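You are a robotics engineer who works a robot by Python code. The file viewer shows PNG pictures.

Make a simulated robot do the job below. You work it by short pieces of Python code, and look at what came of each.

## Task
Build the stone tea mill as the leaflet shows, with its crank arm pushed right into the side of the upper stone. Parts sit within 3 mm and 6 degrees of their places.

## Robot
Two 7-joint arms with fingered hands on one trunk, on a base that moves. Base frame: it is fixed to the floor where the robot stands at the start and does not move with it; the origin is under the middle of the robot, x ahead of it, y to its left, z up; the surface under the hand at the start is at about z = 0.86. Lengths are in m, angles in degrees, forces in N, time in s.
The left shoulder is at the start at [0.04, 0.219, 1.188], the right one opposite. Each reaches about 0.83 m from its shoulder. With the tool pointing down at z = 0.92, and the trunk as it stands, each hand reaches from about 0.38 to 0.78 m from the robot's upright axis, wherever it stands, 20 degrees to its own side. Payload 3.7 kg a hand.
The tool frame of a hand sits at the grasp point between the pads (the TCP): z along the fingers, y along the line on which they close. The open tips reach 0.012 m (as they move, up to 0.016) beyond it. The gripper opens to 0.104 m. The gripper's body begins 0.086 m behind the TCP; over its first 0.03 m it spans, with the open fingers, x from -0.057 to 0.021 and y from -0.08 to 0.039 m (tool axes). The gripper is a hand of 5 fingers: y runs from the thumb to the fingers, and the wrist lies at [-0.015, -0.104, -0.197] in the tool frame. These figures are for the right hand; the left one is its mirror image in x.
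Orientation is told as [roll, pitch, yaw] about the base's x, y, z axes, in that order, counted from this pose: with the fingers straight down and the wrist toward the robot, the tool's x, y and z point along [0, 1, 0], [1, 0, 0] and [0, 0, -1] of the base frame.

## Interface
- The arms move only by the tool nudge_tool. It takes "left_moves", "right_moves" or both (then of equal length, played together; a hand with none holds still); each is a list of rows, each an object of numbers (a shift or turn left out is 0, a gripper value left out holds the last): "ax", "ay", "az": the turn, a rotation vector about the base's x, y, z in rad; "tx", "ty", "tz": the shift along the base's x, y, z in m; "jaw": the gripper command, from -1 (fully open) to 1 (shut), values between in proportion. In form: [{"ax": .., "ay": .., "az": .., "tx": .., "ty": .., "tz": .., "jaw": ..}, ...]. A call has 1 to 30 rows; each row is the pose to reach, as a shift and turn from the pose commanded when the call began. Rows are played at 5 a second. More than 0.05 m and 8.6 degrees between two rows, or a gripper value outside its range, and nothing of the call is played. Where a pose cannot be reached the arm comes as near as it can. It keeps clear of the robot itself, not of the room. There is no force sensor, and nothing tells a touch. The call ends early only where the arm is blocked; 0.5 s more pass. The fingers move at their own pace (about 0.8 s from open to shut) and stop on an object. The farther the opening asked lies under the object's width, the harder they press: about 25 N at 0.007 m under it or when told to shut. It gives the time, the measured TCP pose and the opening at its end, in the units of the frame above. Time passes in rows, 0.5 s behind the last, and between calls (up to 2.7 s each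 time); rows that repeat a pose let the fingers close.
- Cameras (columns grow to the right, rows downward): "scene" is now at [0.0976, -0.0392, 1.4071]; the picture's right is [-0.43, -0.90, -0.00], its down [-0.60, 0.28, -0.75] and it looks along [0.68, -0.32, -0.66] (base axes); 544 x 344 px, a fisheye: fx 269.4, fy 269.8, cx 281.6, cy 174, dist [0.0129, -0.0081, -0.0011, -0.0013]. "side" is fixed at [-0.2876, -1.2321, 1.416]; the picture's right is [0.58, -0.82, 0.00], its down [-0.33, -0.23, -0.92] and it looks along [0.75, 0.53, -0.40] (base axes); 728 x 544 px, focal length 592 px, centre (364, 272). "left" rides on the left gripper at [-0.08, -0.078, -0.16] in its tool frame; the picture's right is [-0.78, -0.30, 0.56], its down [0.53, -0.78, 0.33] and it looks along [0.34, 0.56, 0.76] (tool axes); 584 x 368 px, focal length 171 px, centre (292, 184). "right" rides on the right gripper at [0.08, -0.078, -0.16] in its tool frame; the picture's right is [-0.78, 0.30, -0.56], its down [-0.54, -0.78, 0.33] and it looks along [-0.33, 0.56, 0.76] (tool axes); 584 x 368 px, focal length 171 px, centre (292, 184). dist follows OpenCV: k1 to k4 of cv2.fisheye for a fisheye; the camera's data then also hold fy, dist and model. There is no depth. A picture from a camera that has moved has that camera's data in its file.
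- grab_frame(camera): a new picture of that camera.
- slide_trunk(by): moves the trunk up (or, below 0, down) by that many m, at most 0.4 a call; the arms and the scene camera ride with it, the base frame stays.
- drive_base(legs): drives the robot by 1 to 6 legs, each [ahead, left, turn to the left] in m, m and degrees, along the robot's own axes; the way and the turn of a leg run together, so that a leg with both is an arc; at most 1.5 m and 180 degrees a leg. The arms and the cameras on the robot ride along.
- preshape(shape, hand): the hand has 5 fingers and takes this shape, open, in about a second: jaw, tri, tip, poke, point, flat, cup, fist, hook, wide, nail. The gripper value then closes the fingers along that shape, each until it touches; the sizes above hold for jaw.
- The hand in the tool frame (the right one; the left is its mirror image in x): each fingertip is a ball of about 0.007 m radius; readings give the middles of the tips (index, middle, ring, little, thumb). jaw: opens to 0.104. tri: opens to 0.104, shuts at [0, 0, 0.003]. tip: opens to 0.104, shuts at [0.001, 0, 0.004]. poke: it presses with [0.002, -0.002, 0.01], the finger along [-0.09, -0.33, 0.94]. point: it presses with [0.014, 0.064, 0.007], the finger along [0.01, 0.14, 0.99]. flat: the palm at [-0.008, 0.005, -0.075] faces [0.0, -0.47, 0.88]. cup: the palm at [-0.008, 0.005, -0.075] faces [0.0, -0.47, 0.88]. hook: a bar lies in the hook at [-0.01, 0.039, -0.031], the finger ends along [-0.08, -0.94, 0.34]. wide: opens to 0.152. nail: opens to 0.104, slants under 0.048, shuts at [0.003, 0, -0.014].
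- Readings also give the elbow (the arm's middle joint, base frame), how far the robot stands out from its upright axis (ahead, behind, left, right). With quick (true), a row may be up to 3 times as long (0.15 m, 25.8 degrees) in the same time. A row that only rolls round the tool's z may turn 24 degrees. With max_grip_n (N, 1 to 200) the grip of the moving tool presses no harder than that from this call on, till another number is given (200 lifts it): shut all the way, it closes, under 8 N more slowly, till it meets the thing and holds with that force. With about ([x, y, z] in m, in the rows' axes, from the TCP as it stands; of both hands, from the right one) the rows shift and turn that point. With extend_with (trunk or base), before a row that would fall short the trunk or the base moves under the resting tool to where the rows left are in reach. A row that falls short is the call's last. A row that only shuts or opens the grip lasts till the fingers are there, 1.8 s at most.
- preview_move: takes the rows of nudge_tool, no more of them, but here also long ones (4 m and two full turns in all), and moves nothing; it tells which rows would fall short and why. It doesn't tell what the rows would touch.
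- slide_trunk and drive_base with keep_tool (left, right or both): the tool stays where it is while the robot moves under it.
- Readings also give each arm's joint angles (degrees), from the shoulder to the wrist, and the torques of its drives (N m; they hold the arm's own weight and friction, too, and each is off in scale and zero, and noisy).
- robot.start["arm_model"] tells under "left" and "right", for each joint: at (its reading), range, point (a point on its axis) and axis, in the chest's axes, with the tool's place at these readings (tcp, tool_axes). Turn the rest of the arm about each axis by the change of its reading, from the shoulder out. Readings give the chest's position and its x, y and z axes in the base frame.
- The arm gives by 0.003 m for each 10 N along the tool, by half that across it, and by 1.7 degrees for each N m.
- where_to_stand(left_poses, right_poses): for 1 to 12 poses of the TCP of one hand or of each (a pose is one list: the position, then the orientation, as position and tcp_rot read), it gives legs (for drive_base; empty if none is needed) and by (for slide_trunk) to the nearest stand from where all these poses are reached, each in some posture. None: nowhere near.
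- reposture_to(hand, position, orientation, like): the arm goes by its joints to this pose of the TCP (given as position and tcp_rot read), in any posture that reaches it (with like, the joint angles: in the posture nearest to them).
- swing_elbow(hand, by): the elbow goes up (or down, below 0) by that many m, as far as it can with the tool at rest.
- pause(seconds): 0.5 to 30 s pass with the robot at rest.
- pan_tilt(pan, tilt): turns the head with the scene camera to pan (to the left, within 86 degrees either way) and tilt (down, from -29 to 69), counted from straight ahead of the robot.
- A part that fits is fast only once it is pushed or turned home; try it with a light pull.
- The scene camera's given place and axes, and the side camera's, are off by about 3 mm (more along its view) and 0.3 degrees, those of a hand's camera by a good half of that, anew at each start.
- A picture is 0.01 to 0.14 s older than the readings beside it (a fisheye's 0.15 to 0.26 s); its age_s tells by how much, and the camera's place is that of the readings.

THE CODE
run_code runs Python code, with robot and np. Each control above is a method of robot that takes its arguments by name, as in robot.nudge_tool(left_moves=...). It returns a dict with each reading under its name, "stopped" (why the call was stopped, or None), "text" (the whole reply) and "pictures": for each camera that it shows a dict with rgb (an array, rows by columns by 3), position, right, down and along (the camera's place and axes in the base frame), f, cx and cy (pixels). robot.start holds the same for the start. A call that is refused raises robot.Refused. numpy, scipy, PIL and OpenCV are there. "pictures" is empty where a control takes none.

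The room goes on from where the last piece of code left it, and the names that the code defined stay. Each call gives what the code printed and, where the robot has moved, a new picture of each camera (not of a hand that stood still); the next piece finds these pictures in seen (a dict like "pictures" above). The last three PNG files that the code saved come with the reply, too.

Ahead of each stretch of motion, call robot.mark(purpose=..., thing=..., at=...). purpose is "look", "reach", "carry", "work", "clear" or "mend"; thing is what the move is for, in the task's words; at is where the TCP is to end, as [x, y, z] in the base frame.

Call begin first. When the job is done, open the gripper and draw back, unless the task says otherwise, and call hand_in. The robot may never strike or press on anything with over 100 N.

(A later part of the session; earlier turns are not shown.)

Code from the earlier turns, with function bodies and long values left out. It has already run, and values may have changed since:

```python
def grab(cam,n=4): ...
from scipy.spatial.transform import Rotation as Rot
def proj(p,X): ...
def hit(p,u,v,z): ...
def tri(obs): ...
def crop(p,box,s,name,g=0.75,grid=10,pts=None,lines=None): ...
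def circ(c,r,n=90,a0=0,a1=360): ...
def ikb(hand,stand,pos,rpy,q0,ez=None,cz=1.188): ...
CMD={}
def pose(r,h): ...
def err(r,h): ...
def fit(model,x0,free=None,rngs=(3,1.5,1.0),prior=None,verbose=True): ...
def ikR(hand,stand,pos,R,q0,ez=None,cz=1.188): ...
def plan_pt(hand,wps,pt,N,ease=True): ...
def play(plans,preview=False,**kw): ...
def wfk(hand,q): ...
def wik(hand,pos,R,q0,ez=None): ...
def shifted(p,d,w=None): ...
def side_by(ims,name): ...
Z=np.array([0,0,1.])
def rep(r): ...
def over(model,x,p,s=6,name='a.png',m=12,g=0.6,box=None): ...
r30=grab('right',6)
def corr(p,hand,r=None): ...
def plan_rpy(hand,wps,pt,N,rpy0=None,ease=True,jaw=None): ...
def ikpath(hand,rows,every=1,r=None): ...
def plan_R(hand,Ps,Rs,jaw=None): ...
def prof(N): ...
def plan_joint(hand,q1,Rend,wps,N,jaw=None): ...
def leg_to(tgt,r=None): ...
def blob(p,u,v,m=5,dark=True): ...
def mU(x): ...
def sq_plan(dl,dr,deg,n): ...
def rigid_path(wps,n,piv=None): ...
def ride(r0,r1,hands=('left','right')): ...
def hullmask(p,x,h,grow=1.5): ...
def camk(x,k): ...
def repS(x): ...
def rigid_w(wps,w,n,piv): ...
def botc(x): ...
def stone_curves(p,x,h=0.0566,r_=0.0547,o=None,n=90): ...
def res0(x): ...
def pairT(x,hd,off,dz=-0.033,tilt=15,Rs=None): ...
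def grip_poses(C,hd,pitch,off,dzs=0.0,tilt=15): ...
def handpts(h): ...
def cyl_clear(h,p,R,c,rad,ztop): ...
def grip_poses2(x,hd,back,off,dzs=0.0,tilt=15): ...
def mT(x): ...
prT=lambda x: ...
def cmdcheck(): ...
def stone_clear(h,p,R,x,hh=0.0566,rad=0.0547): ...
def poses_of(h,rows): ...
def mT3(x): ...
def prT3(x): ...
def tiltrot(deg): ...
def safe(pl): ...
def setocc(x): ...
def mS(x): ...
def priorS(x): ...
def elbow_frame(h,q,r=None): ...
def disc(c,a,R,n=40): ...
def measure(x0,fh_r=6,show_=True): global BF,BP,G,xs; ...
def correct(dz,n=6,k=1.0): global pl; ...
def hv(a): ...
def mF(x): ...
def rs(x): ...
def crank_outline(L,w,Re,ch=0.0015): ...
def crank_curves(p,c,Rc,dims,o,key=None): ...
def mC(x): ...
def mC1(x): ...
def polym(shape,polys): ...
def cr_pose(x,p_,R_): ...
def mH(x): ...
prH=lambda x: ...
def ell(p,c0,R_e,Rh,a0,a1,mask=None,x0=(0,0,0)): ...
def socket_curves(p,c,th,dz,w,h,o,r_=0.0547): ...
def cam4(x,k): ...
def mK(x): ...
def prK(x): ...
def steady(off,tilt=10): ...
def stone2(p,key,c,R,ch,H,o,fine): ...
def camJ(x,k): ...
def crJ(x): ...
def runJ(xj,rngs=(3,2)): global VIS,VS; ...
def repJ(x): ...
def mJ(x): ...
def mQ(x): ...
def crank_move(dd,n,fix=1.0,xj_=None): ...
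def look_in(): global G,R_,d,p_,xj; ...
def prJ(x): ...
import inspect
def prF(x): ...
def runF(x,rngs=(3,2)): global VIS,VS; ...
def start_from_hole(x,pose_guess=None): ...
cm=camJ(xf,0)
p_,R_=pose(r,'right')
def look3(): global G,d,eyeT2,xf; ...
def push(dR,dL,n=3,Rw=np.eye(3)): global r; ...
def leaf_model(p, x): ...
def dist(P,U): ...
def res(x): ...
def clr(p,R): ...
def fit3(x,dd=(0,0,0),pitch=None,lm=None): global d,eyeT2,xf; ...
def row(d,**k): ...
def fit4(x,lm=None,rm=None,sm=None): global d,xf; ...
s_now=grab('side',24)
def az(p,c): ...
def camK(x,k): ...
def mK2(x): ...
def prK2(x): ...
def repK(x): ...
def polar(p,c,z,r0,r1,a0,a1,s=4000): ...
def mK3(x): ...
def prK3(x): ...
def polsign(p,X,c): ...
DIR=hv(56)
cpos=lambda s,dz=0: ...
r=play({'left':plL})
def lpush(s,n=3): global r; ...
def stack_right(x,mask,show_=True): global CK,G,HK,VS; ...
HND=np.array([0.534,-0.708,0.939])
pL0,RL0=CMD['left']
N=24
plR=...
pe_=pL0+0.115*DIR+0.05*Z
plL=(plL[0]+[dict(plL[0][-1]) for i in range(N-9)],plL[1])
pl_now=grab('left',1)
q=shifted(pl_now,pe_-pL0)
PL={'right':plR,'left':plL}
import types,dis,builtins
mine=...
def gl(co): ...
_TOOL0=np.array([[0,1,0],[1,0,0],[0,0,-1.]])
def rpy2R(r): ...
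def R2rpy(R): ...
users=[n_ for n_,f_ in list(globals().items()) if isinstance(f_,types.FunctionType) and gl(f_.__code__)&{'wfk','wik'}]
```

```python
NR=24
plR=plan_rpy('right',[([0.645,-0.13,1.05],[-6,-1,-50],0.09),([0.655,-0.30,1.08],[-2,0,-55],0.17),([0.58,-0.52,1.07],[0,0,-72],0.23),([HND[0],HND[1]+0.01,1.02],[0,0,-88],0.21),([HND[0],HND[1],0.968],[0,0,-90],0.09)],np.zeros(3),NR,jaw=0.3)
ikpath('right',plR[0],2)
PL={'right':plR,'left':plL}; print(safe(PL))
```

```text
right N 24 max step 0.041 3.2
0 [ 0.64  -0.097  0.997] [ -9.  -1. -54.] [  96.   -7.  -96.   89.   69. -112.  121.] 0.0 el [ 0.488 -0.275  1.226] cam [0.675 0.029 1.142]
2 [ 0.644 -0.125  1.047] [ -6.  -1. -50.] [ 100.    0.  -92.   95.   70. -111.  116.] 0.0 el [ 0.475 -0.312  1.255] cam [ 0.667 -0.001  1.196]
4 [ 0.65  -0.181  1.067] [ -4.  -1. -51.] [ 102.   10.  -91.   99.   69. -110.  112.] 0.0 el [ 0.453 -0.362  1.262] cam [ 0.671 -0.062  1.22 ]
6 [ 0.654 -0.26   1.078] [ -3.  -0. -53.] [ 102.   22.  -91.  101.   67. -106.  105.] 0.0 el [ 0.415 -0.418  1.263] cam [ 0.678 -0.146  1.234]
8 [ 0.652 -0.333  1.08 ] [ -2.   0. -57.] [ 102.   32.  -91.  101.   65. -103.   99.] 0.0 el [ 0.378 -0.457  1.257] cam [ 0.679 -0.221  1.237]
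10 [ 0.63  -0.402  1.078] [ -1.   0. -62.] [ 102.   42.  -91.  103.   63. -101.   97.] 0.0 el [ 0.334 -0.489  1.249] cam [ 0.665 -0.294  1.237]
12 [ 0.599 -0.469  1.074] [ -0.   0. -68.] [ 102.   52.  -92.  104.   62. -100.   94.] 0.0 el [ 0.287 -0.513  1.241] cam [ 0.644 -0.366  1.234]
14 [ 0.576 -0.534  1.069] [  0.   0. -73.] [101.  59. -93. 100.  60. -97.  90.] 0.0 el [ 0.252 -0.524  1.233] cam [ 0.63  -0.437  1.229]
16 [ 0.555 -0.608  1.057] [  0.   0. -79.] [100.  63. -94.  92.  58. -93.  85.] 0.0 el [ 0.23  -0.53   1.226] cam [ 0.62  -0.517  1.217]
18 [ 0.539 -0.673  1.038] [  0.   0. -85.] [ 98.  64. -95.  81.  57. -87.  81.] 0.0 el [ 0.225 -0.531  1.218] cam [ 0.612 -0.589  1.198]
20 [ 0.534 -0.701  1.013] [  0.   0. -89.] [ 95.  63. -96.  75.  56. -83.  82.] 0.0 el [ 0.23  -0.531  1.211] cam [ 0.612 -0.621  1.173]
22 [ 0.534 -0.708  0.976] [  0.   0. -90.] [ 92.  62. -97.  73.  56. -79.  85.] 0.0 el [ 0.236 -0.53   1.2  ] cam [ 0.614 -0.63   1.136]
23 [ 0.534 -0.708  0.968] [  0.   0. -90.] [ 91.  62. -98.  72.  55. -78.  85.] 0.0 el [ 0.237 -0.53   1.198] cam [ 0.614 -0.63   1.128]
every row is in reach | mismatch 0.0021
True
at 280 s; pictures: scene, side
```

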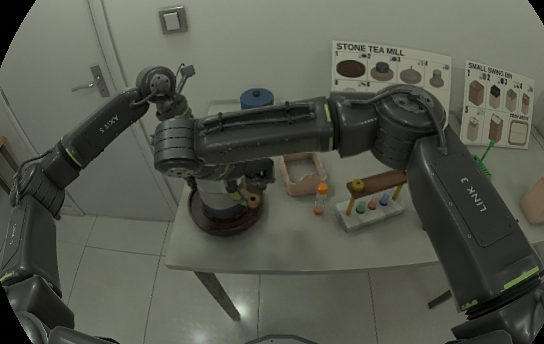

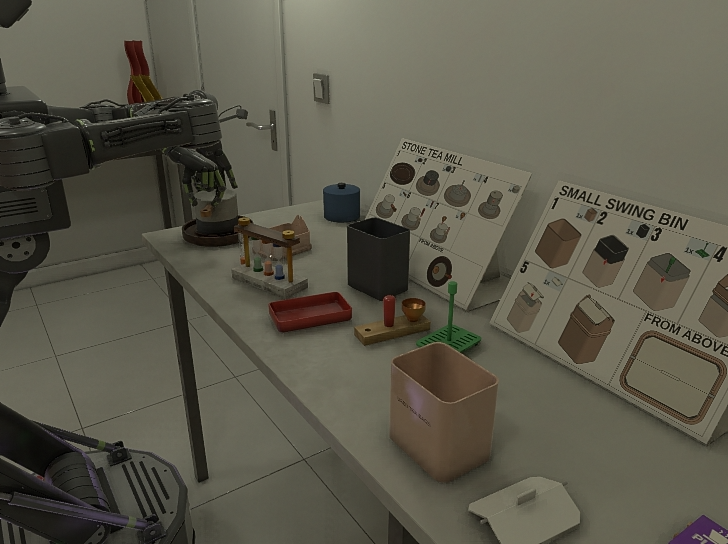

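```python
robot.mark(purpose='reach',thing='red crank handle',at=[0.534,-0.708,0.927])
r=play(PL); print(r['right_fingertips'])
G={'right':corr(grab('right',10),'right'),'side':grab('side',12),'left':grab('left',10),'scene':grab('scene',10)}
crop(G['right'],(180,120,340,270),7,'a.png',g=0.7)
crop(G['side'],(350,255,465,350),10,'b.png',g=0.7)
side_by([crop(G['scene'],(430,130,510,210),10,None,g=0.7),crop(G['scene'],(180,140,280,245),7.6,None,g=0.6)],'c.png')
```

```text
right err [-0.3 -1.6  1.4] [-0.1  0.3  0.1]
left err [ 0.9 -2.7  1. ] [ 0.22  0.32 -0.45]
t 286.2 stopped None base [0.2177, -0.0016, -20.8] chest [0.2202, -0.0038, 1.1994]
right [0.5337, -0.7096, 0.9694] [-0.3, -0.1, -89.9] gap 0.0373 q [100.4, 61.4, -112.5, 73.7, 60.6, -74.8, 88.6] el [0.2374, -0.5321, 1.2244] tq [13.23, -0.77, 5.71, -0.94, -0.76, 0.04, 0.1]
left [0.7933, 0.0209, 1.0488] [-1.0, 57.9, 58.4] gap 0.0003 q [80.8, 48.1, -66.1, 76.1, -80.2, 97.8, -70.5] el [0.6226, 0.3172, 1.1706] tq [9.63, 2.98, 4.64, 0.52, 0.29, -0.05, -0.16]
[[0.0081, 0.0254, 0.0038], [-0.0081, 0.0248, 0.0037], [-0.0249, -0.0076, -0.0561], [-0.0365, -0.0089, -0.0614], [-0.0003, -0.0262, 0.0031]]
at 286 s; pictures: scene, right, left, side, a.png, b.png, c.png
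```

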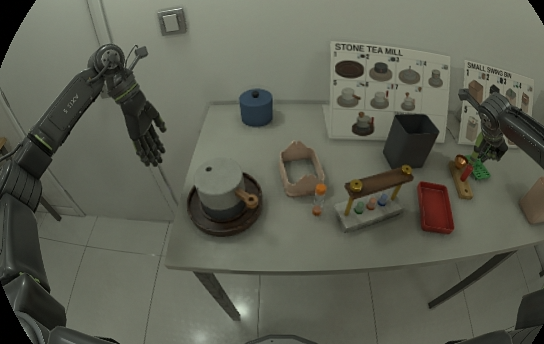

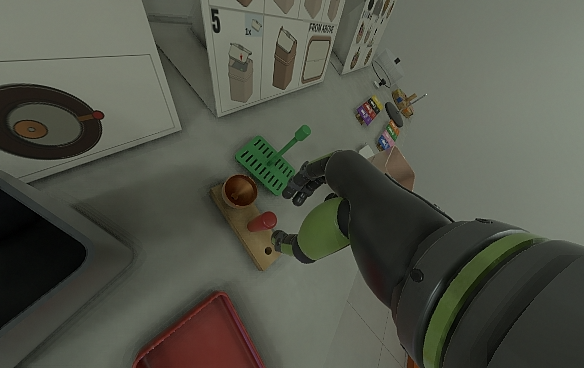

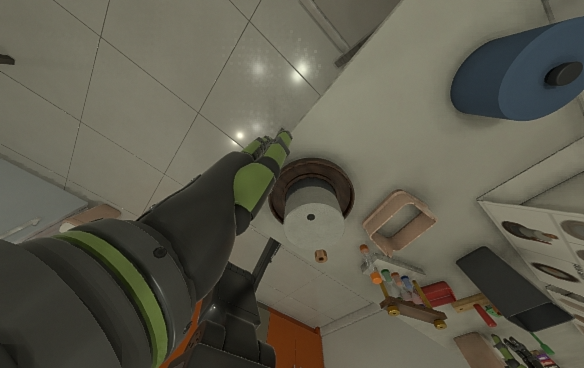

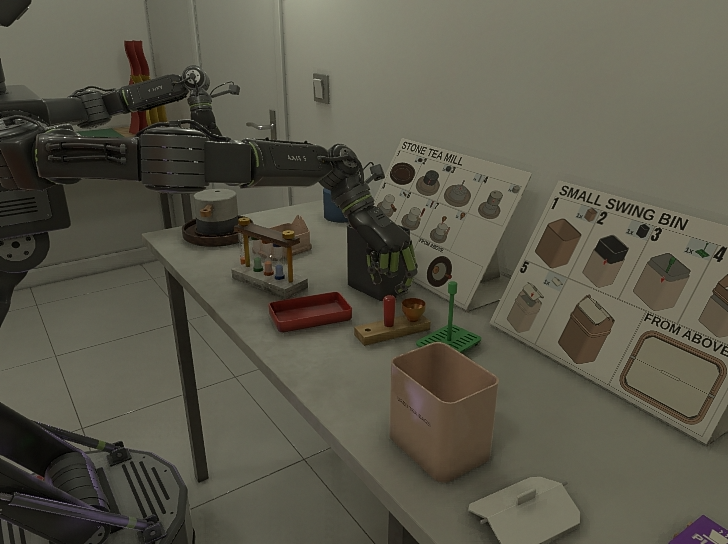

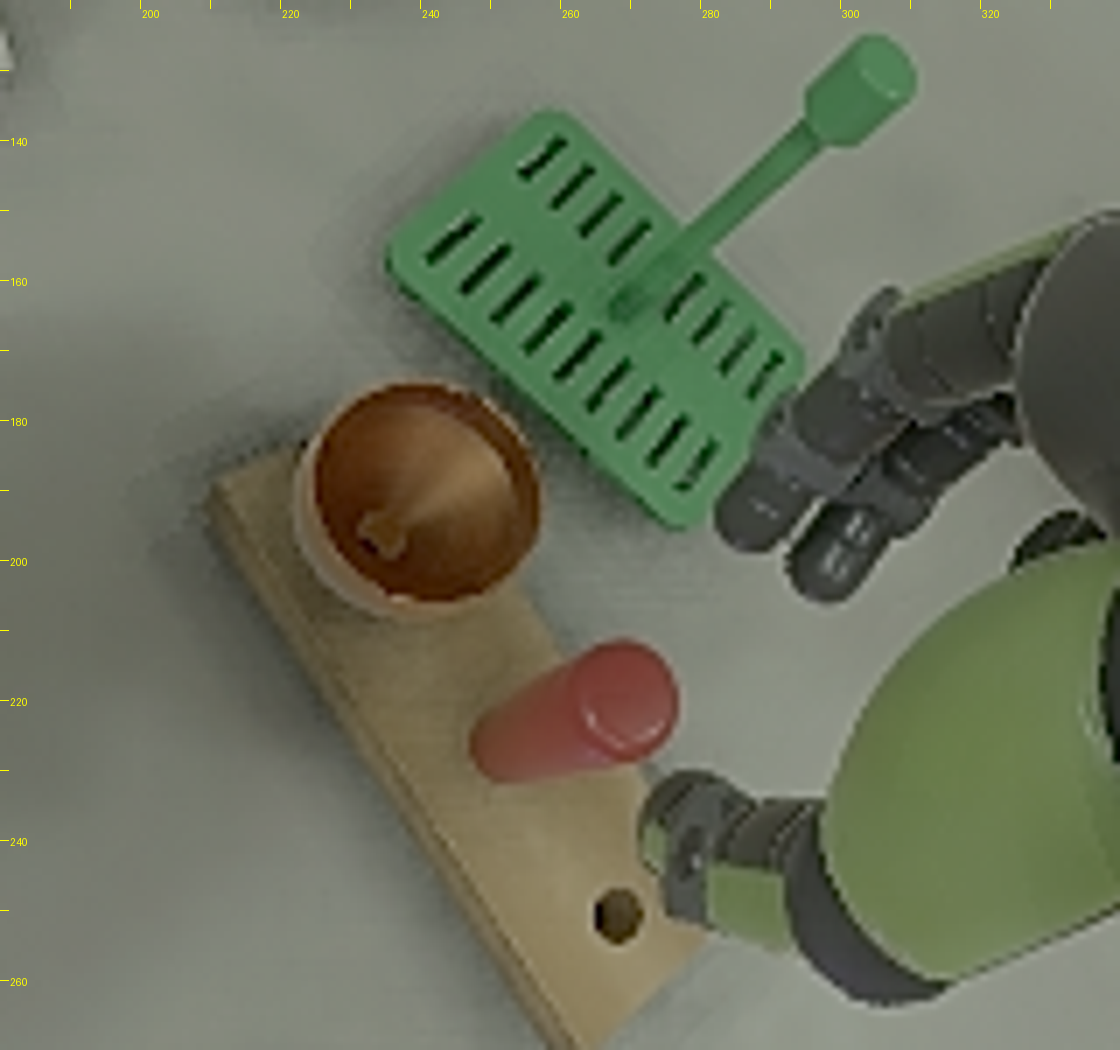

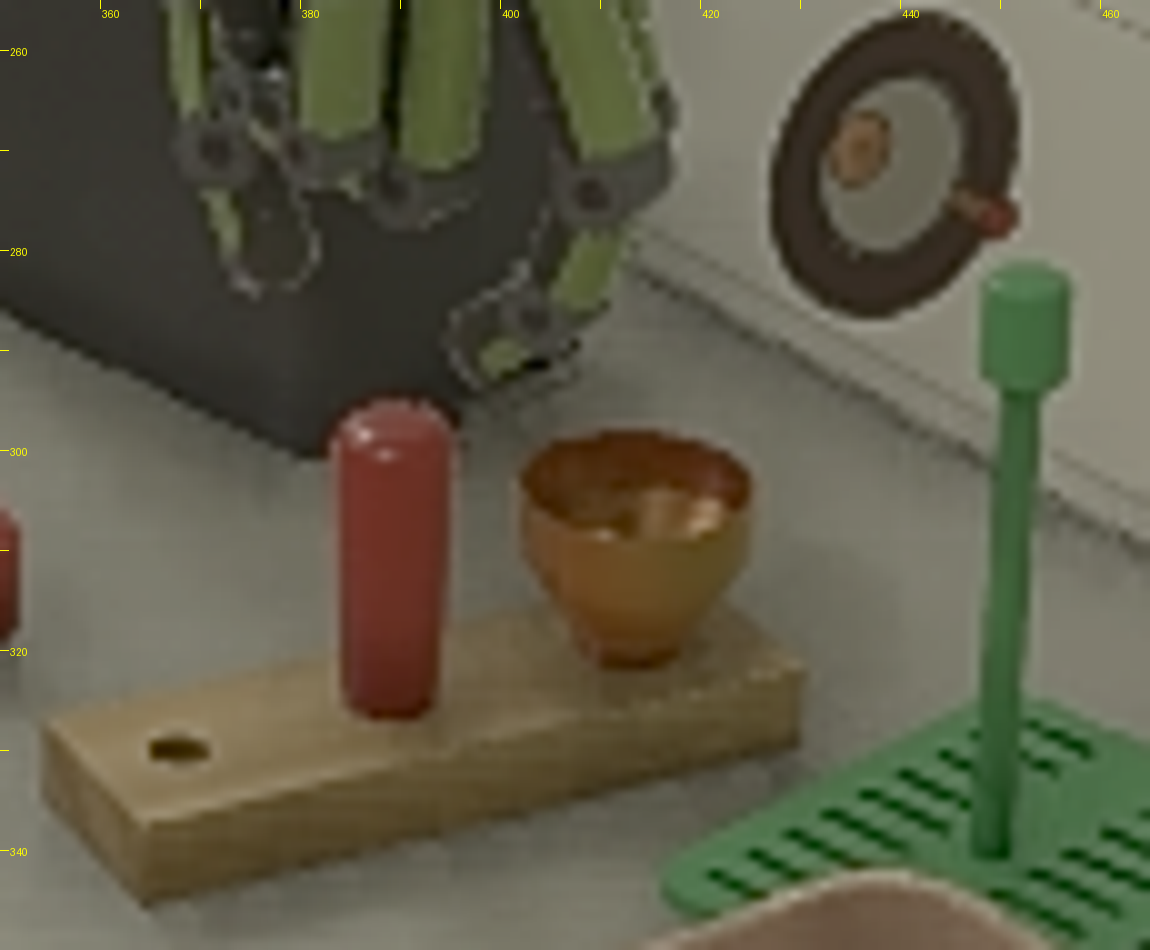

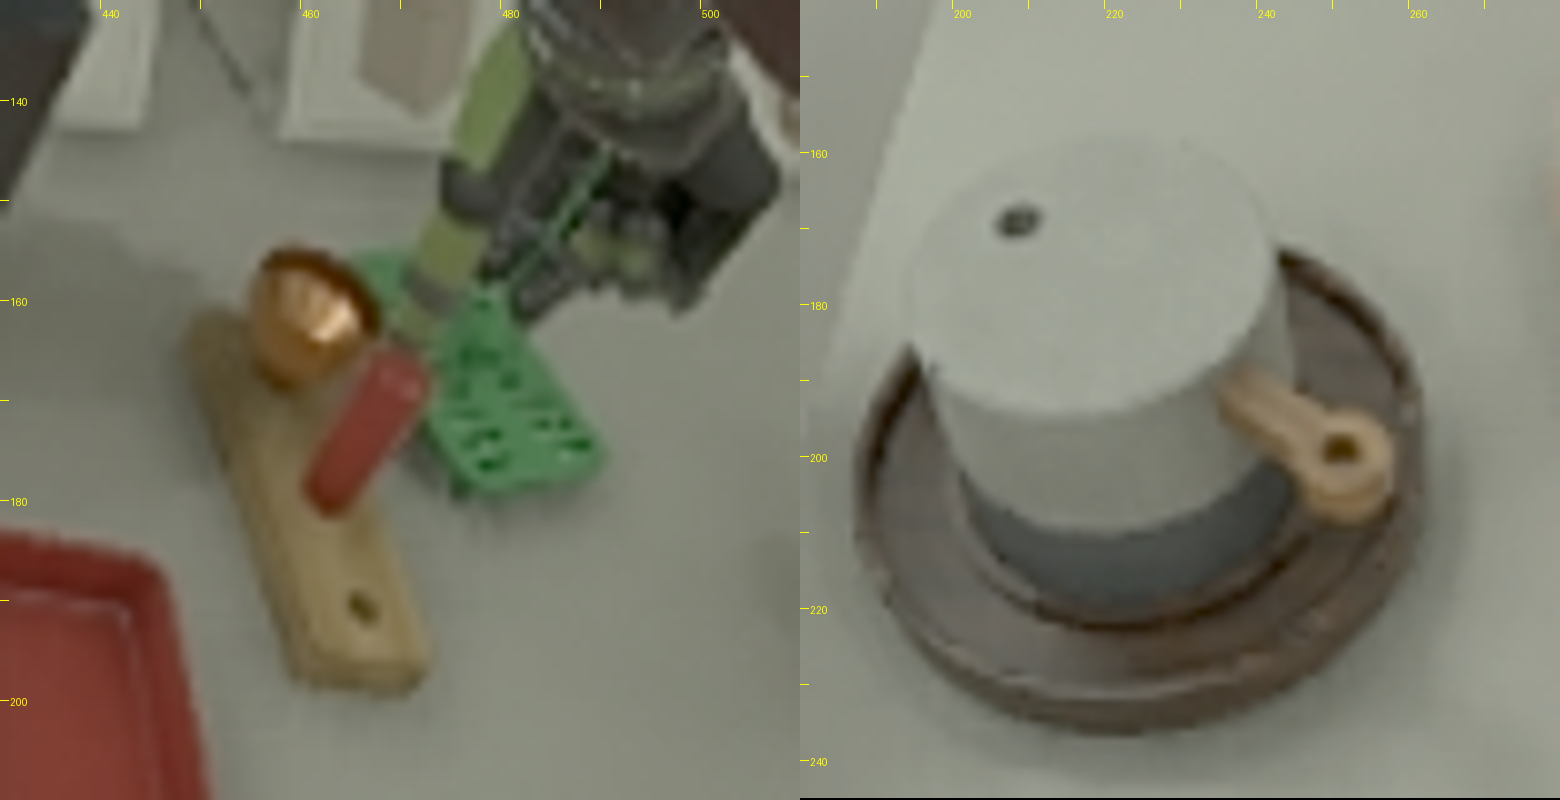

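```python
def rev_sil(p,c,Rm,prof,n=12,margin=0.0):
    """silhouette generators of a cone piece prof=((r0,z0),(r1,z1)) in frame c,Rm (z up)"""
    (r0,z0),(r1,z1)=prof; v=(p['position']-c)@Rm; D=np.hypot(v[0],v[1]); a=np.arctan2(v[1],v[0])
    k=(r1-r0)/(z1-z0); t=np.arccos(np.clip((r0+k*(v[2]-z0))/D,-1,1)); u=np.linspace(margin,1-margin,n); rr=r0+(r1-r0)*u; zz=z0+(z1-z0)*u
    return [np.c_[rr*np.cos(a+s*t),rr*np.sin(a+s*t),zz]@Rm.T+c for s in (-1,1)],np.degrees(a),np.degrees(t)
def handle_curves(p,c,Rm,hd,o,bottom=True):
    # c: centre of shoulder; hd: L, r bottom, r top
    L,r0,r1=hd; gs,a,t=rev_sil(p,c,Rm,((r0,0.002),(r1,L-0.004)),16,0.03); out=[(p,g,o) for g in gs]
    v=(p['position']-c)@Rm; el=np.arctan2(v[2]-L,np.hypot(v[0],v[1])); rho=0.003
    ph=np.radians(np.linspace(a+t+8,a+360-t-8,24)); cz_=np.cos(ph-np.radians(a)); be=np.arctan2(-cz_*np.cos(el),np.sin(el))
    rr=r1-rho+rho*np.cos(be); zz=L-rho+rho*np.sin(be)
    out.append((p,np.c_[rr*np.cos(ph),rr*np.sin(ph),zz]@Rm.T+c,o))
    if bottom: out.append((p,circ([0,0,0.0008],r0-0.0003,16,a-t+12,a+t-12)@Rm.T+c,o))
    return out
def funnel_curves(p,c,Rm,fd,o,cam):
    # c: centre of collar underside; fd: H, R, band, r collar, collar h
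    H,R,bnd,rc,hc=fd; v=(p['position']-c)@Rm; a=np.degrees(np.arctan2(v[1],v[0]))
    out=[(p,circ([0,0,H],R-0.0003,60,a+95,a+265)@Rm.T+c,o),(p,circ([0,0,H],R-0.0008,40,a-75,a+75)@Rm.T+c,o)]
    gs,_,t=rev_sil(p,c,Rm,((rc,hc),(R,H-bnd)),10,0.15)
    if t>25:
        out+=[(p,g,o) for g in gs]; out.append((p,circ([0,0,0],rc,12,a-60,a+60)@Rm.T+c,o))
    else: out.append((p,circ([0,0,H-bnd],R,30,a-70,a+70)@Rm.T+c,o))
    return out
CH=['right','side']; SGH=np.r_[[0.001]*3,[0.002]*3,[0.003]*3,[0.004]*3]
def camH(x,k): return shifted(G[CH[k]],x[13+6*k:16+6*k],x[16+6*k:19+6*k])
def mHF(x):
    out=[]
    for k,cam in enumerate(CH):
        p=camH(x,k); o=dict(thr=3)
        out+=handle_curves(p,np.r_[x[0:2],x[2]],np.eye(3),x[3:6],dict(thr=2,col=[1,-0.6,-0.4]))
        out+=funnel_curves(p,np.r_[x[6:8],x[2]],np.eye(3),x[8:13],o,cam)
        out.append((p,circ(np.r_[x[25:27],x[2]],x[27],20,0,342),dict(thr=5)))
    return out
def prHF(x): return np.r_[x[13:25]/SGH*0.7,(x[12]-0.004)/0.002]
for nm_,a_,b_ in (('handle top',(269,220),(389.6,297.5)),('funnel rim',(241,190),(413.5,303.5)),('hole',(268.2,250.7),(367.8,330))):
    print(nm_,tri([(G['right'],*a_),(G['side'],*b_)]))
```

```text
handle top (array([ 0.5382, -0.7055,  0.9361]), array([ 0.06,  0.41,  0.63, -0.06]))
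funnel rim (array([ 0.5821, -0.731 ,  0.9134]), array([ 0.03,  0.4 ,  0.55, -0.15]))
hole (array([ 0.4985, -0.6854,  0.8793]), array([0.17, 0.78, 1.05, 0.08]))
at 286 s; pictures: none, as the robot has not moved
```

```python
x0=np.r_[0.538,-0.7055,0.879,0.058,0.0088,0.0105,0.582,-0.731,0.0345,0.022,0.007,0.0105,0.004,np.zeros(12),0.4985,-0.6854,0.0054]
xhf=fit(mHF,x0,None,rngs=(2,1.5,1,1),prior=prHF,verbose=False); print(xhf.round(4))
over(mHF,xhf,G['right'],12,'a.png',m=4); over(mHF,xhf,G['side'],16,'b.png',m=4)
p_,R_=pose(r,'right'); cm=camH(xhf,0); print('handle top in tool',((np.r_[xhf[:2],xhf[2]+xhf[3]]-cm['position']+G['right']['position']-p_)@R_).round(4))
```

```text
Traceback (most recent call last):
  File "code201", line 2, in <module>
    xhf=fit(mHF,x0,None,rngs=(2,1.5,1,1),prior=prHF,verbose=False); print(xhf.round(4))
  File "code13", line 32, in fit
    r=least_squares(res,x[free],loss='soft_l1',f_scale=0.25,x_scale='jac'); x[free]=r.x
  File "code13", line 29, in res
    out=[(((proj(p,X)-e)*n).sum(1))[ok] for (p,X,o),(e,n,ok) in zip(model(y),E)]
            ~~~~~~~~~^~
ValueError: operands could not be broadcast together with shapes (10,2) (30,2)
at 286 s; pictures: none, as the robot has not moved
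```

```python
exec(inspect.getsource(funnel_curves).replace("if t>25:","if cam!='right':"))
xhf=fit(mHF,x0,None,rngs=(2,1.5,1,1),prior=prHF,verbose=False); print(xhf.round(4))
over(mHF,xhf,G['right'],12,'a.png',m=4); over(mHF,xhf,G['side'],16,'b.png',m=4)
p_,R_=pose(r,'right'); cm=camH(xhf,0); print('handle top in tool',((np.r_[xhf[:2],xhf[2]+xhf[3]]-cm['position']+G['right']['position']-p_)@R_).round(4))
```

```text
[ 0.5358 -0.7081  0.8757  0.0566  0.0083  0.0111  0.5808 -0.7339  0.0332  0.0224  0.0128  0.012   0.0041 -0.      0.0001  0.     -0.0003  0.0002
 -0.      0.0004 -0.0007 -0.0001 -0.0007  0.0046 -0.0026  0.497  -0.6871  0.0055]
handle top in tool [ 0.0023 -0.0015  0.037 ]
at 286 s; pictures: a.png, b.png
```

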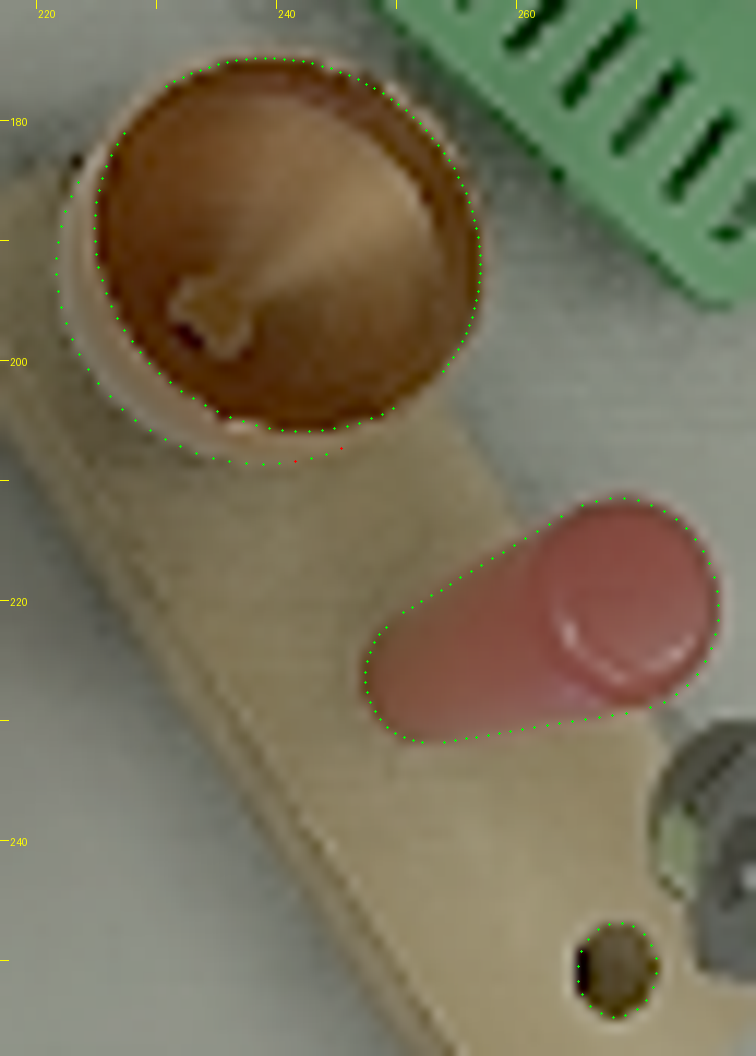

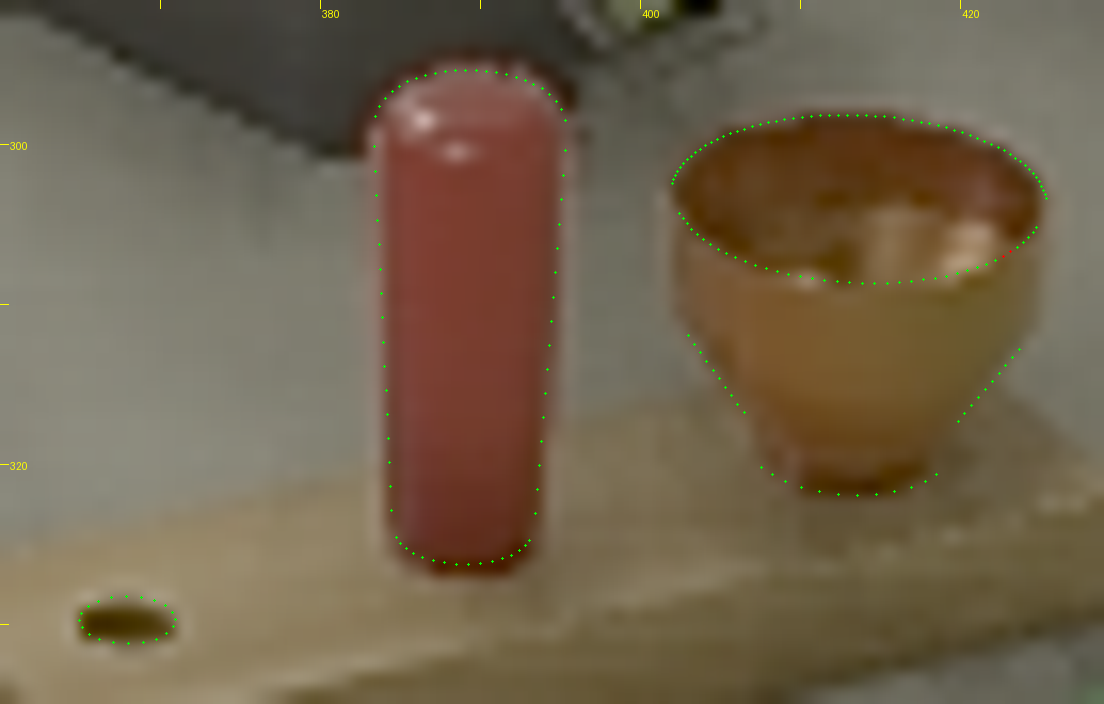

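```python
TP=np.array(r['right_fingertips'])@R_.T+p_
def ballcirc(p,X,rad=0.007):
    v=X-p['position']; v/=np.linalg.norm(v); a=np.cross(v,Z); a/=np.linalg.norm(a); b=np.cross(v,a); t=np.linspace(0,2*np.pi,30)[:,None]; return X+rad*(np.cos(t)*a+np.sin(t)*b)
s_=G['side']; s2=camH(xhf,1)
side_by([crop(s_,(360,260,420,305),14,None,g=0.5,lines=[ballcirc(s_,TP[i]) for i in (0,1,4)]),crop(s2,(360,260,420,305),14,None,g=0.5,lines=[ballcirc(s2,TP[i]) for i in (0,1,4)])],'a.png')
# earlier hand pictures of the same things
for nm_ in ('r29','r30','r32'):
    q=corr(globals()[nm_],'right'); print(nm_,q['position'].round(4),proj(q,np.array([0.537,-0.7068,0.934])).round(1))
crop(corr(r30,'right'),(180,120,340,270),6,'b.png',g=0.7,lines=[circ([0.5358,-0.7081,0.9323],0.0105),circ([0.5382,-0.7055,0.9361],0.0105),circ([0.5808,-0.7339,0.9089],0.0224),circ([0.5821,-0.731,0.9134],0.022)])
```

```text
r29 [ 0.5776 -0.6116  1.1068] [259.  185.6]
r30 [ 0.5768 -0.6125  1.0631] [276.8 171.2]
r32 [ 0.5772 -0.6127  1.0972] [261.9 183.6]
at 286 s; pictures: a.png, b.png
```

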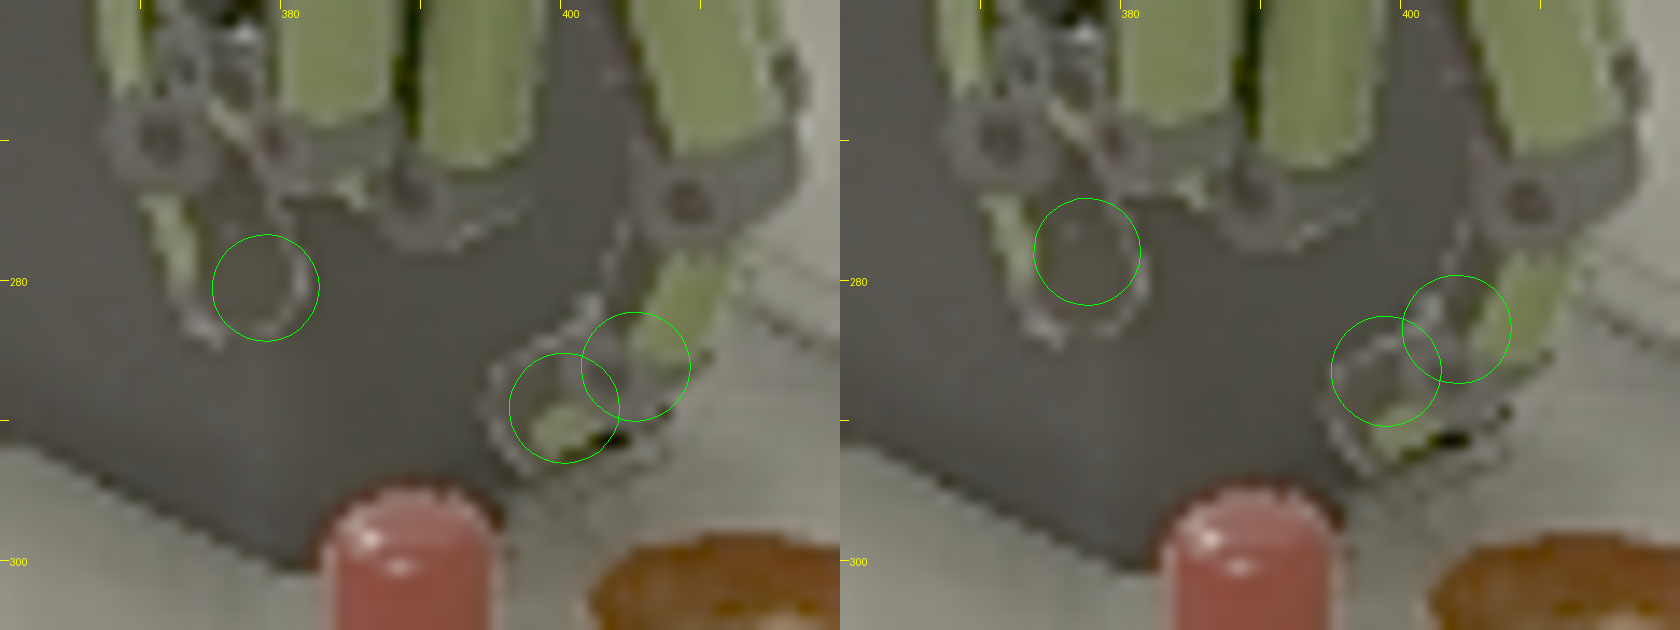

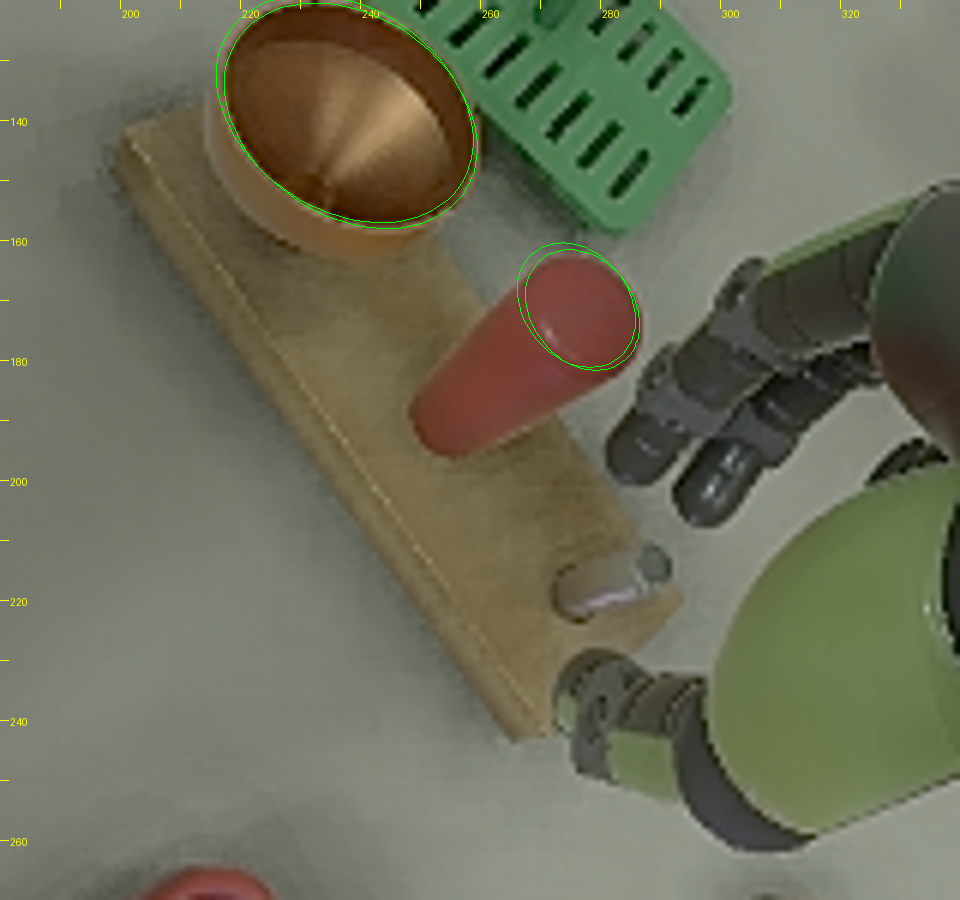

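```python
G_h0=G; r_h0=r
pc,Rc_=CMD['right']; dtool=np.array([0.0043,-0.0036,0.042]); D=Rc_@dtool
pl=plan_pt('right',[(pc+D*[1,1,0.4],None,1),(pc+D,None,1.2)],np.zeros(3),4)
if safe({'right':pl}): r=play({'right':pl})
G={'right':corr(grab('right',10),'right'),'side':grab('side',12)}
crop(G['right'],(200,140,340,270),8,'a.png',g=0.7); crop(G['side'],(350,270,440,340),11,'b.png',g=0.6)
```

```text
right max step 0.012 0.0
every row is in reach | mismatch 0.0016
right err [ 0.7 -1.7 -0.5] [-0.1  0.3  0.1]
t 287.5 stopped None base [0.2177, -0.0016, -20.8] chest [0.2198, -0.0029, 1.1981]
right [0.539, -0.7061, 0.9255] [-0.3, -0.1, -89.9] gap 0.0373 q [96.5, 59.1, -115.1, 71.8, 60.4, -70.0, 92.5] el [0.2483, -0.5312, 1.2111] tq [13.69, 1.22, 5.42, -0.83, -0.85, -0.06, 0.15]
at 287 s; pictures: scene, right, side, a.png, b.png
```

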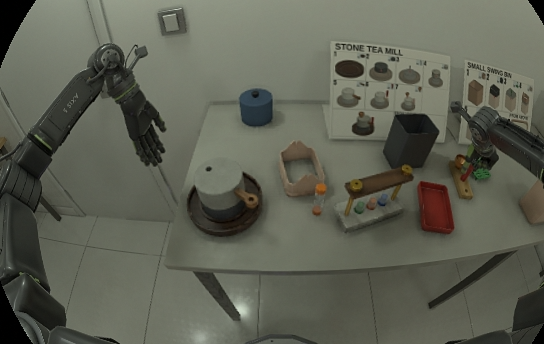

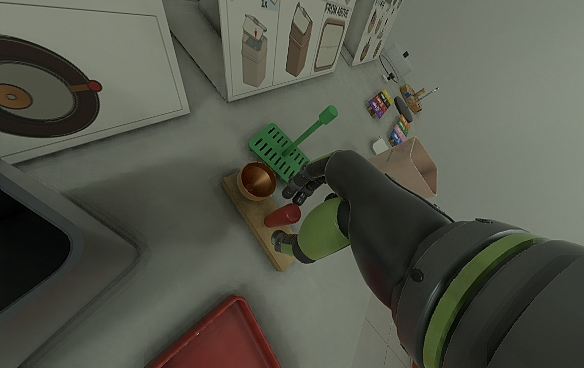

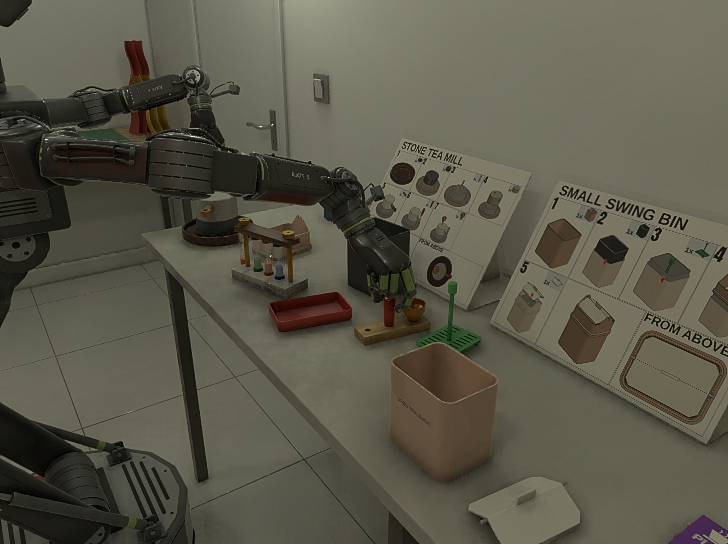

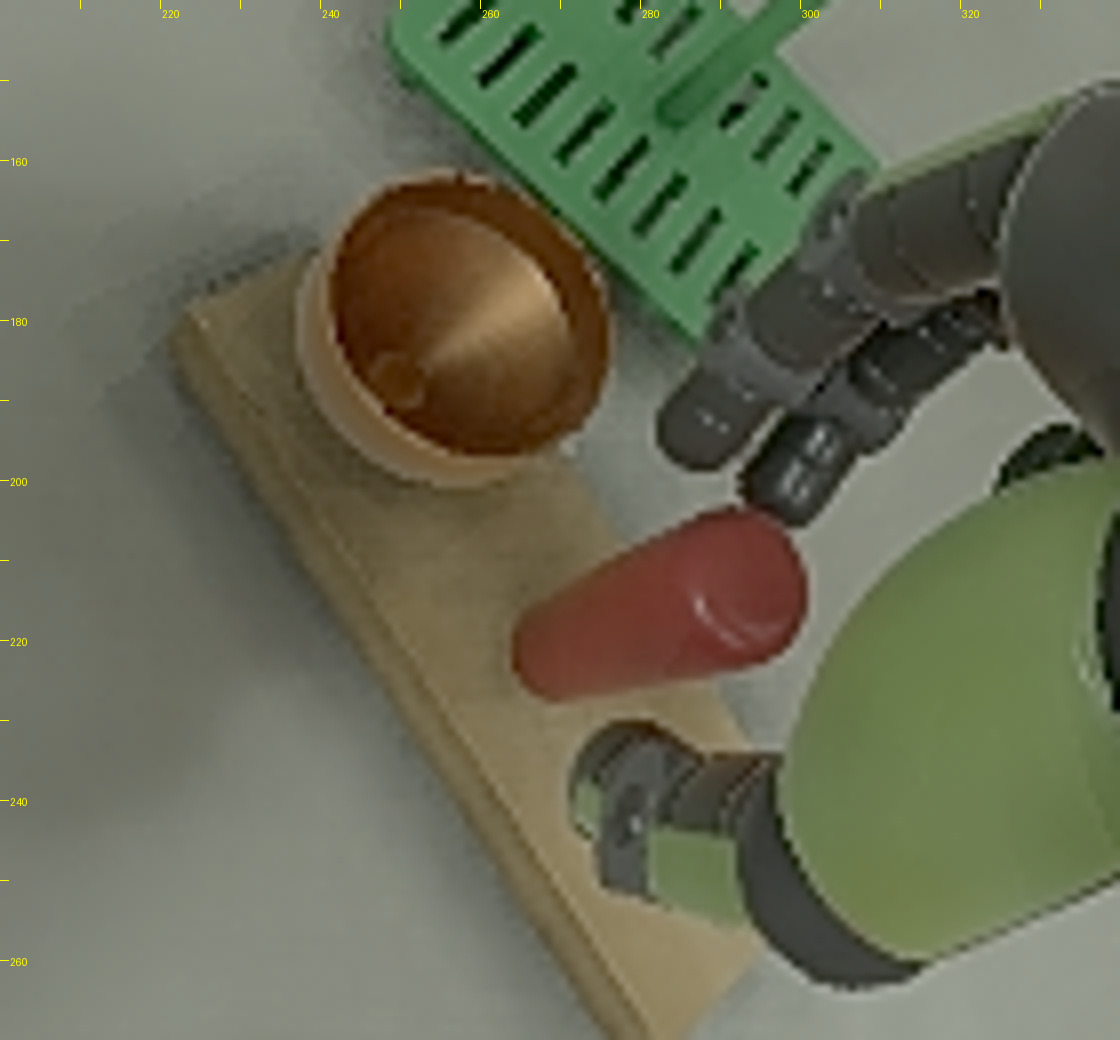

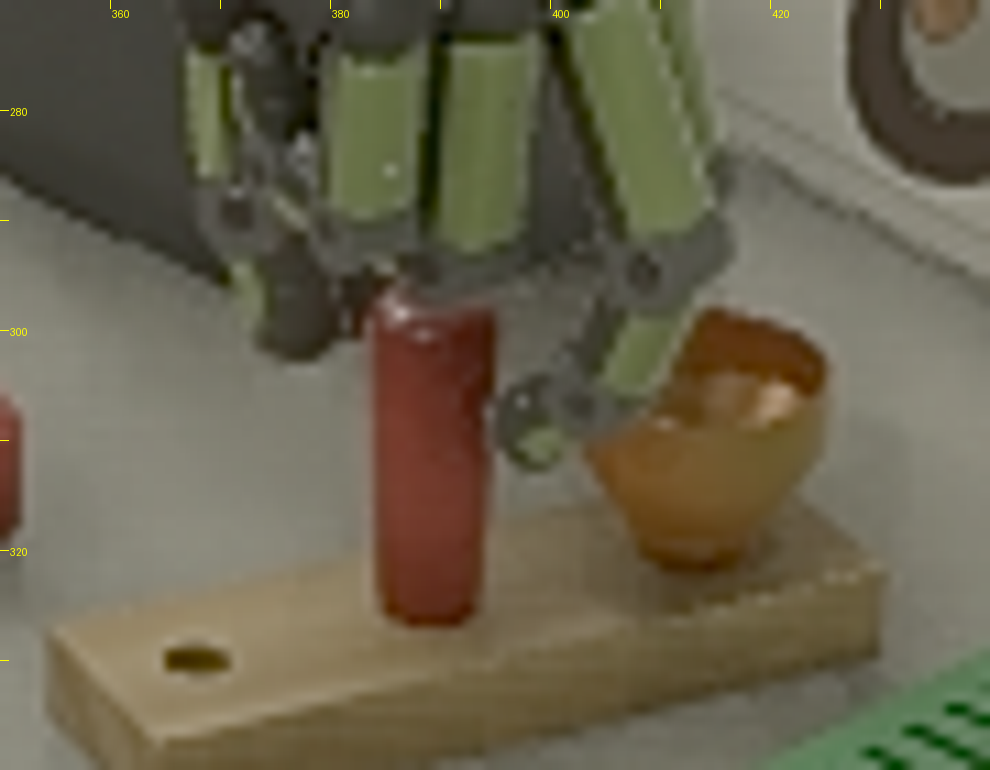

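```python
G_h1=G
GG={'r1':G_h1['right'],'r0':G_h0['right'],'side':G_h0['side']}; CH2=['r1','r0','side']
SGH2=np.r_[[0.0003]*3,[0.0005]*3,[0.0008]*3,[0.001]*3,[0.001]*3,[0.0008]*3]
sd_off=np.r_[0,0,0, 0,0,0]; dS=0.0018*np.array(GG['side']['right'])-0.0009*np.array(GG['side']['down'])
def camH2(x,k): return shifted(GG[CH2[k]],x[13+6*k:16+6*k]+(dS if k==2 else 0),x[16+6*k:19+6*k])
def mHF2(x):
    out=[]
    for k,cam in enumerate(CH2):
        p=camH2(x,k); o=dict(thr=3)
        out+=handle_curves(p,np.r_[x[0:2],x[2]],np.eye(3),x[3:6],dict(thr=2,col=[1,-0.6,-0.4]) if cam=='side' else dict(thr=2))
        out+=funnel_curves(p,np.r_[x[6:8],x[2]],np.eye(3),x[8:13],o,'side' if cam=='side' else 'right')
    return out
def prHF2(x): return np.r_[x[13:31]/SGH2*0.7,(x[12]-0.004)/0.002]
x0=np.r_[0.5385,-0.7055,0.8795,0.057,0.0085,0.0108,0.582,-0.731,0.034,0.022,0.012,0.0115,0.004,np.zeros(18)]
xhf=fit(mHF2,x0,None,rngs=(2,1.5,1,1),prior=prHF2,verbose=False); print(xhf.round(4))
side_by([over(mHF2,xhf,GG['r1'],10,None,m=4),over(mHF2,xhf,GG['r0'],10,None,m=4)],'a.png'); over(mHF2,xhf,GG['side'],16,'b.png',m=4)
p_,R_=pose(r,'right'); cm=camH2(xhf,0); HT=((np.r_[xhf[:2],xhf[2]+xhf[3]]-cm['position']+G['right']['position']-p_)@R_); print('handle top in tool',HT.round(4), r['right_fingertips'])
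```

```text
[ 0.5366 -0.7072  0.8779  0.0562  0.0088  0.011   0.581  -0.7328  0.0328  0.0223  0.0129  0.0122  0.0043  0.     -0.      0.     -0.      0.
  0.     -0.      0.0005  0.0002 -0.0001 -0.     -0.0002 -0.     -0.0002 -0.0033 -0.0003  0.0009 -0.    ]
handle top in tool [-0.0025  0.0011 -0.0086] [[0.0081, 0.0254, 0.0038], [-0.0081, 0.0248, 0.0037], [-0.0249, -0.0076, -0.0561], [-0.0365, -0.0089, -0.0614], [-0.0003, -0.0262, 0.0031]]
at 287 s; pictures: a.png, b.png
```

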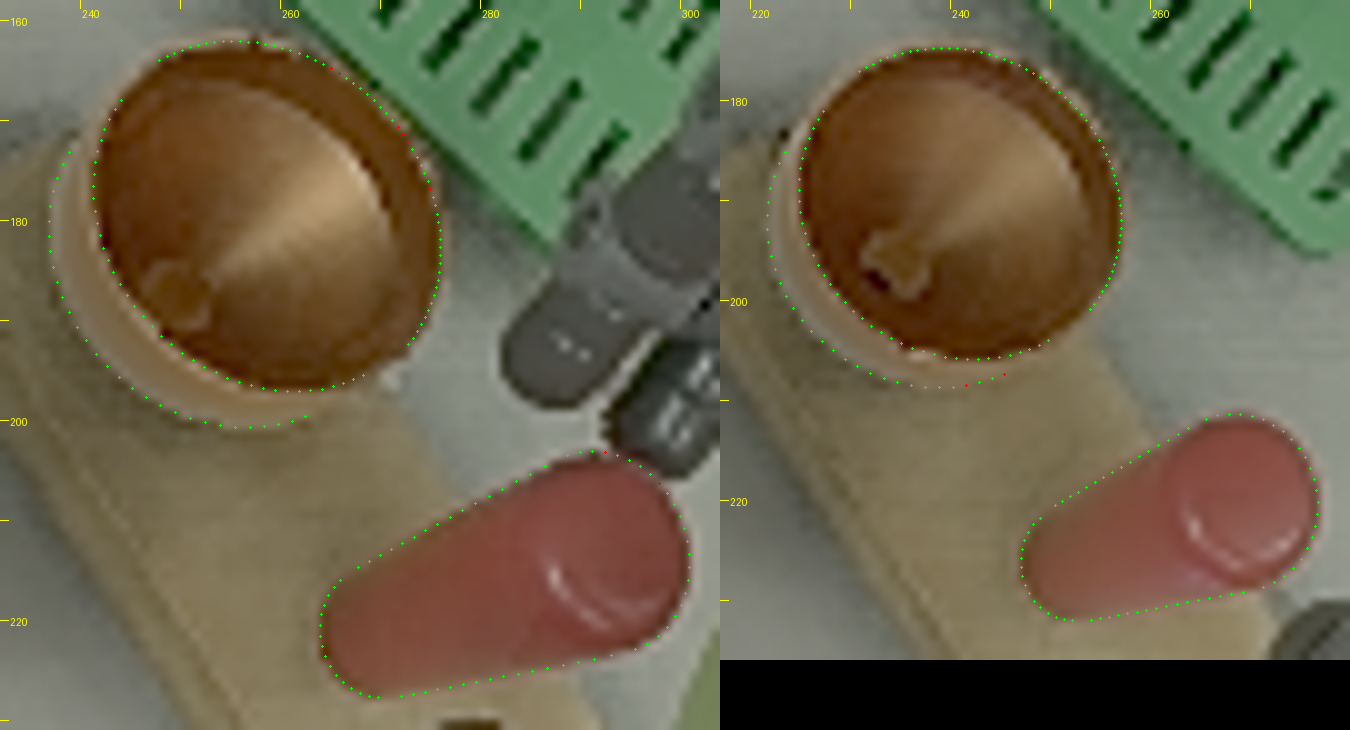

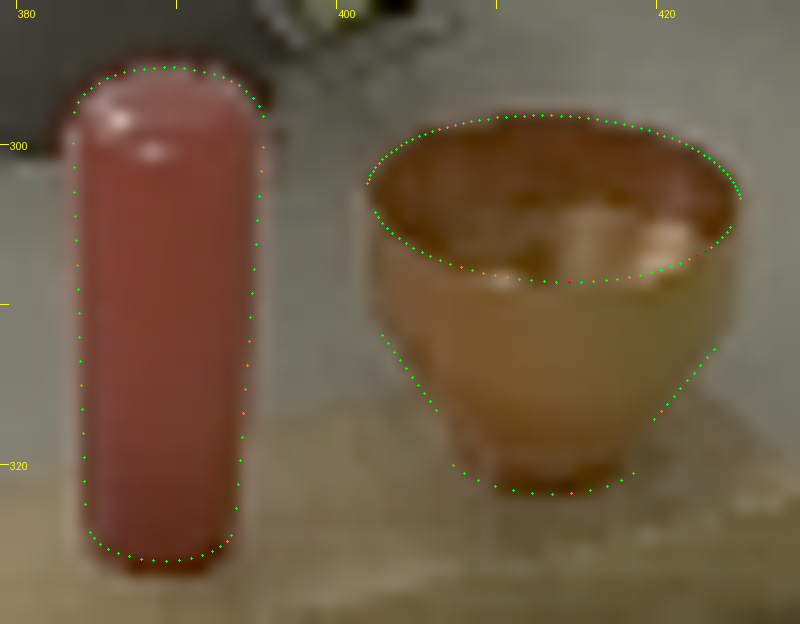

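```python
pc,Rc_=CMD['right']; D=Rc_@np.array([-0.002,0.0008,0])
rows_=[row(D,jaw=0.42),row(D,jaw=1.0),row(D,jaw=1.0)]+[row(D+Z*z,jaw=1.0) for z in (0.005,0.014,0.028,0.045)]
pl=(rows_,(pc+D+Z*0.045,Rc_))
robot.mark(purpose='carry',thing='red crank handle',at=[0.637,-0.095,1.008])
if safe({'right':pl}): r=play({'right':pl},max_grip_n=8)
print(r['right_fingertips'])
G={'right':corr(grab('right',10),'right'),'side':grab('side',16),'scene':grab('scene',10)}
crop(G['right'],(200,140,340,270),8,'a.png',g=0.7); crop(G['side'],(350,255,440,340),11,'b.png',g=0.6);crop(G['scene'],(440,130,510,200),12,'c.png',g=0.7)
```

```text
every row is in reach | mismatch 0.0016
right err [-0.5 -0.2  1.7] [-0.1  0.3  0.1]
t 290.1 stopped None base [0.2177, -0.0016, -20.8] chest [0.2194, -0.0028, 1.1981]
right [0.5358, -0.7054, 0.9727] [-0.3, -0.1, -89.9] gap 0.0159 q [101.0, 61.0, -112.7, 74.0, 60.9, -75.4, 88.8] el [0.2374, -0.5302, 1.2246] tq [12.77, 0.04, 5.78, -0.95, -0.88, 0.01, 0.16]
[[0.0078, 0.0141, 0.0036], [-0.0086, 0.0119, 0.0038], [-0.025, -0.005, -0.0648], [-0.036, -0.0057, -0.0701], [0.0, -0.0168, 0.0033]]
at 290 s; pictures: scene, right, side, a.png, b.png, c.png
```

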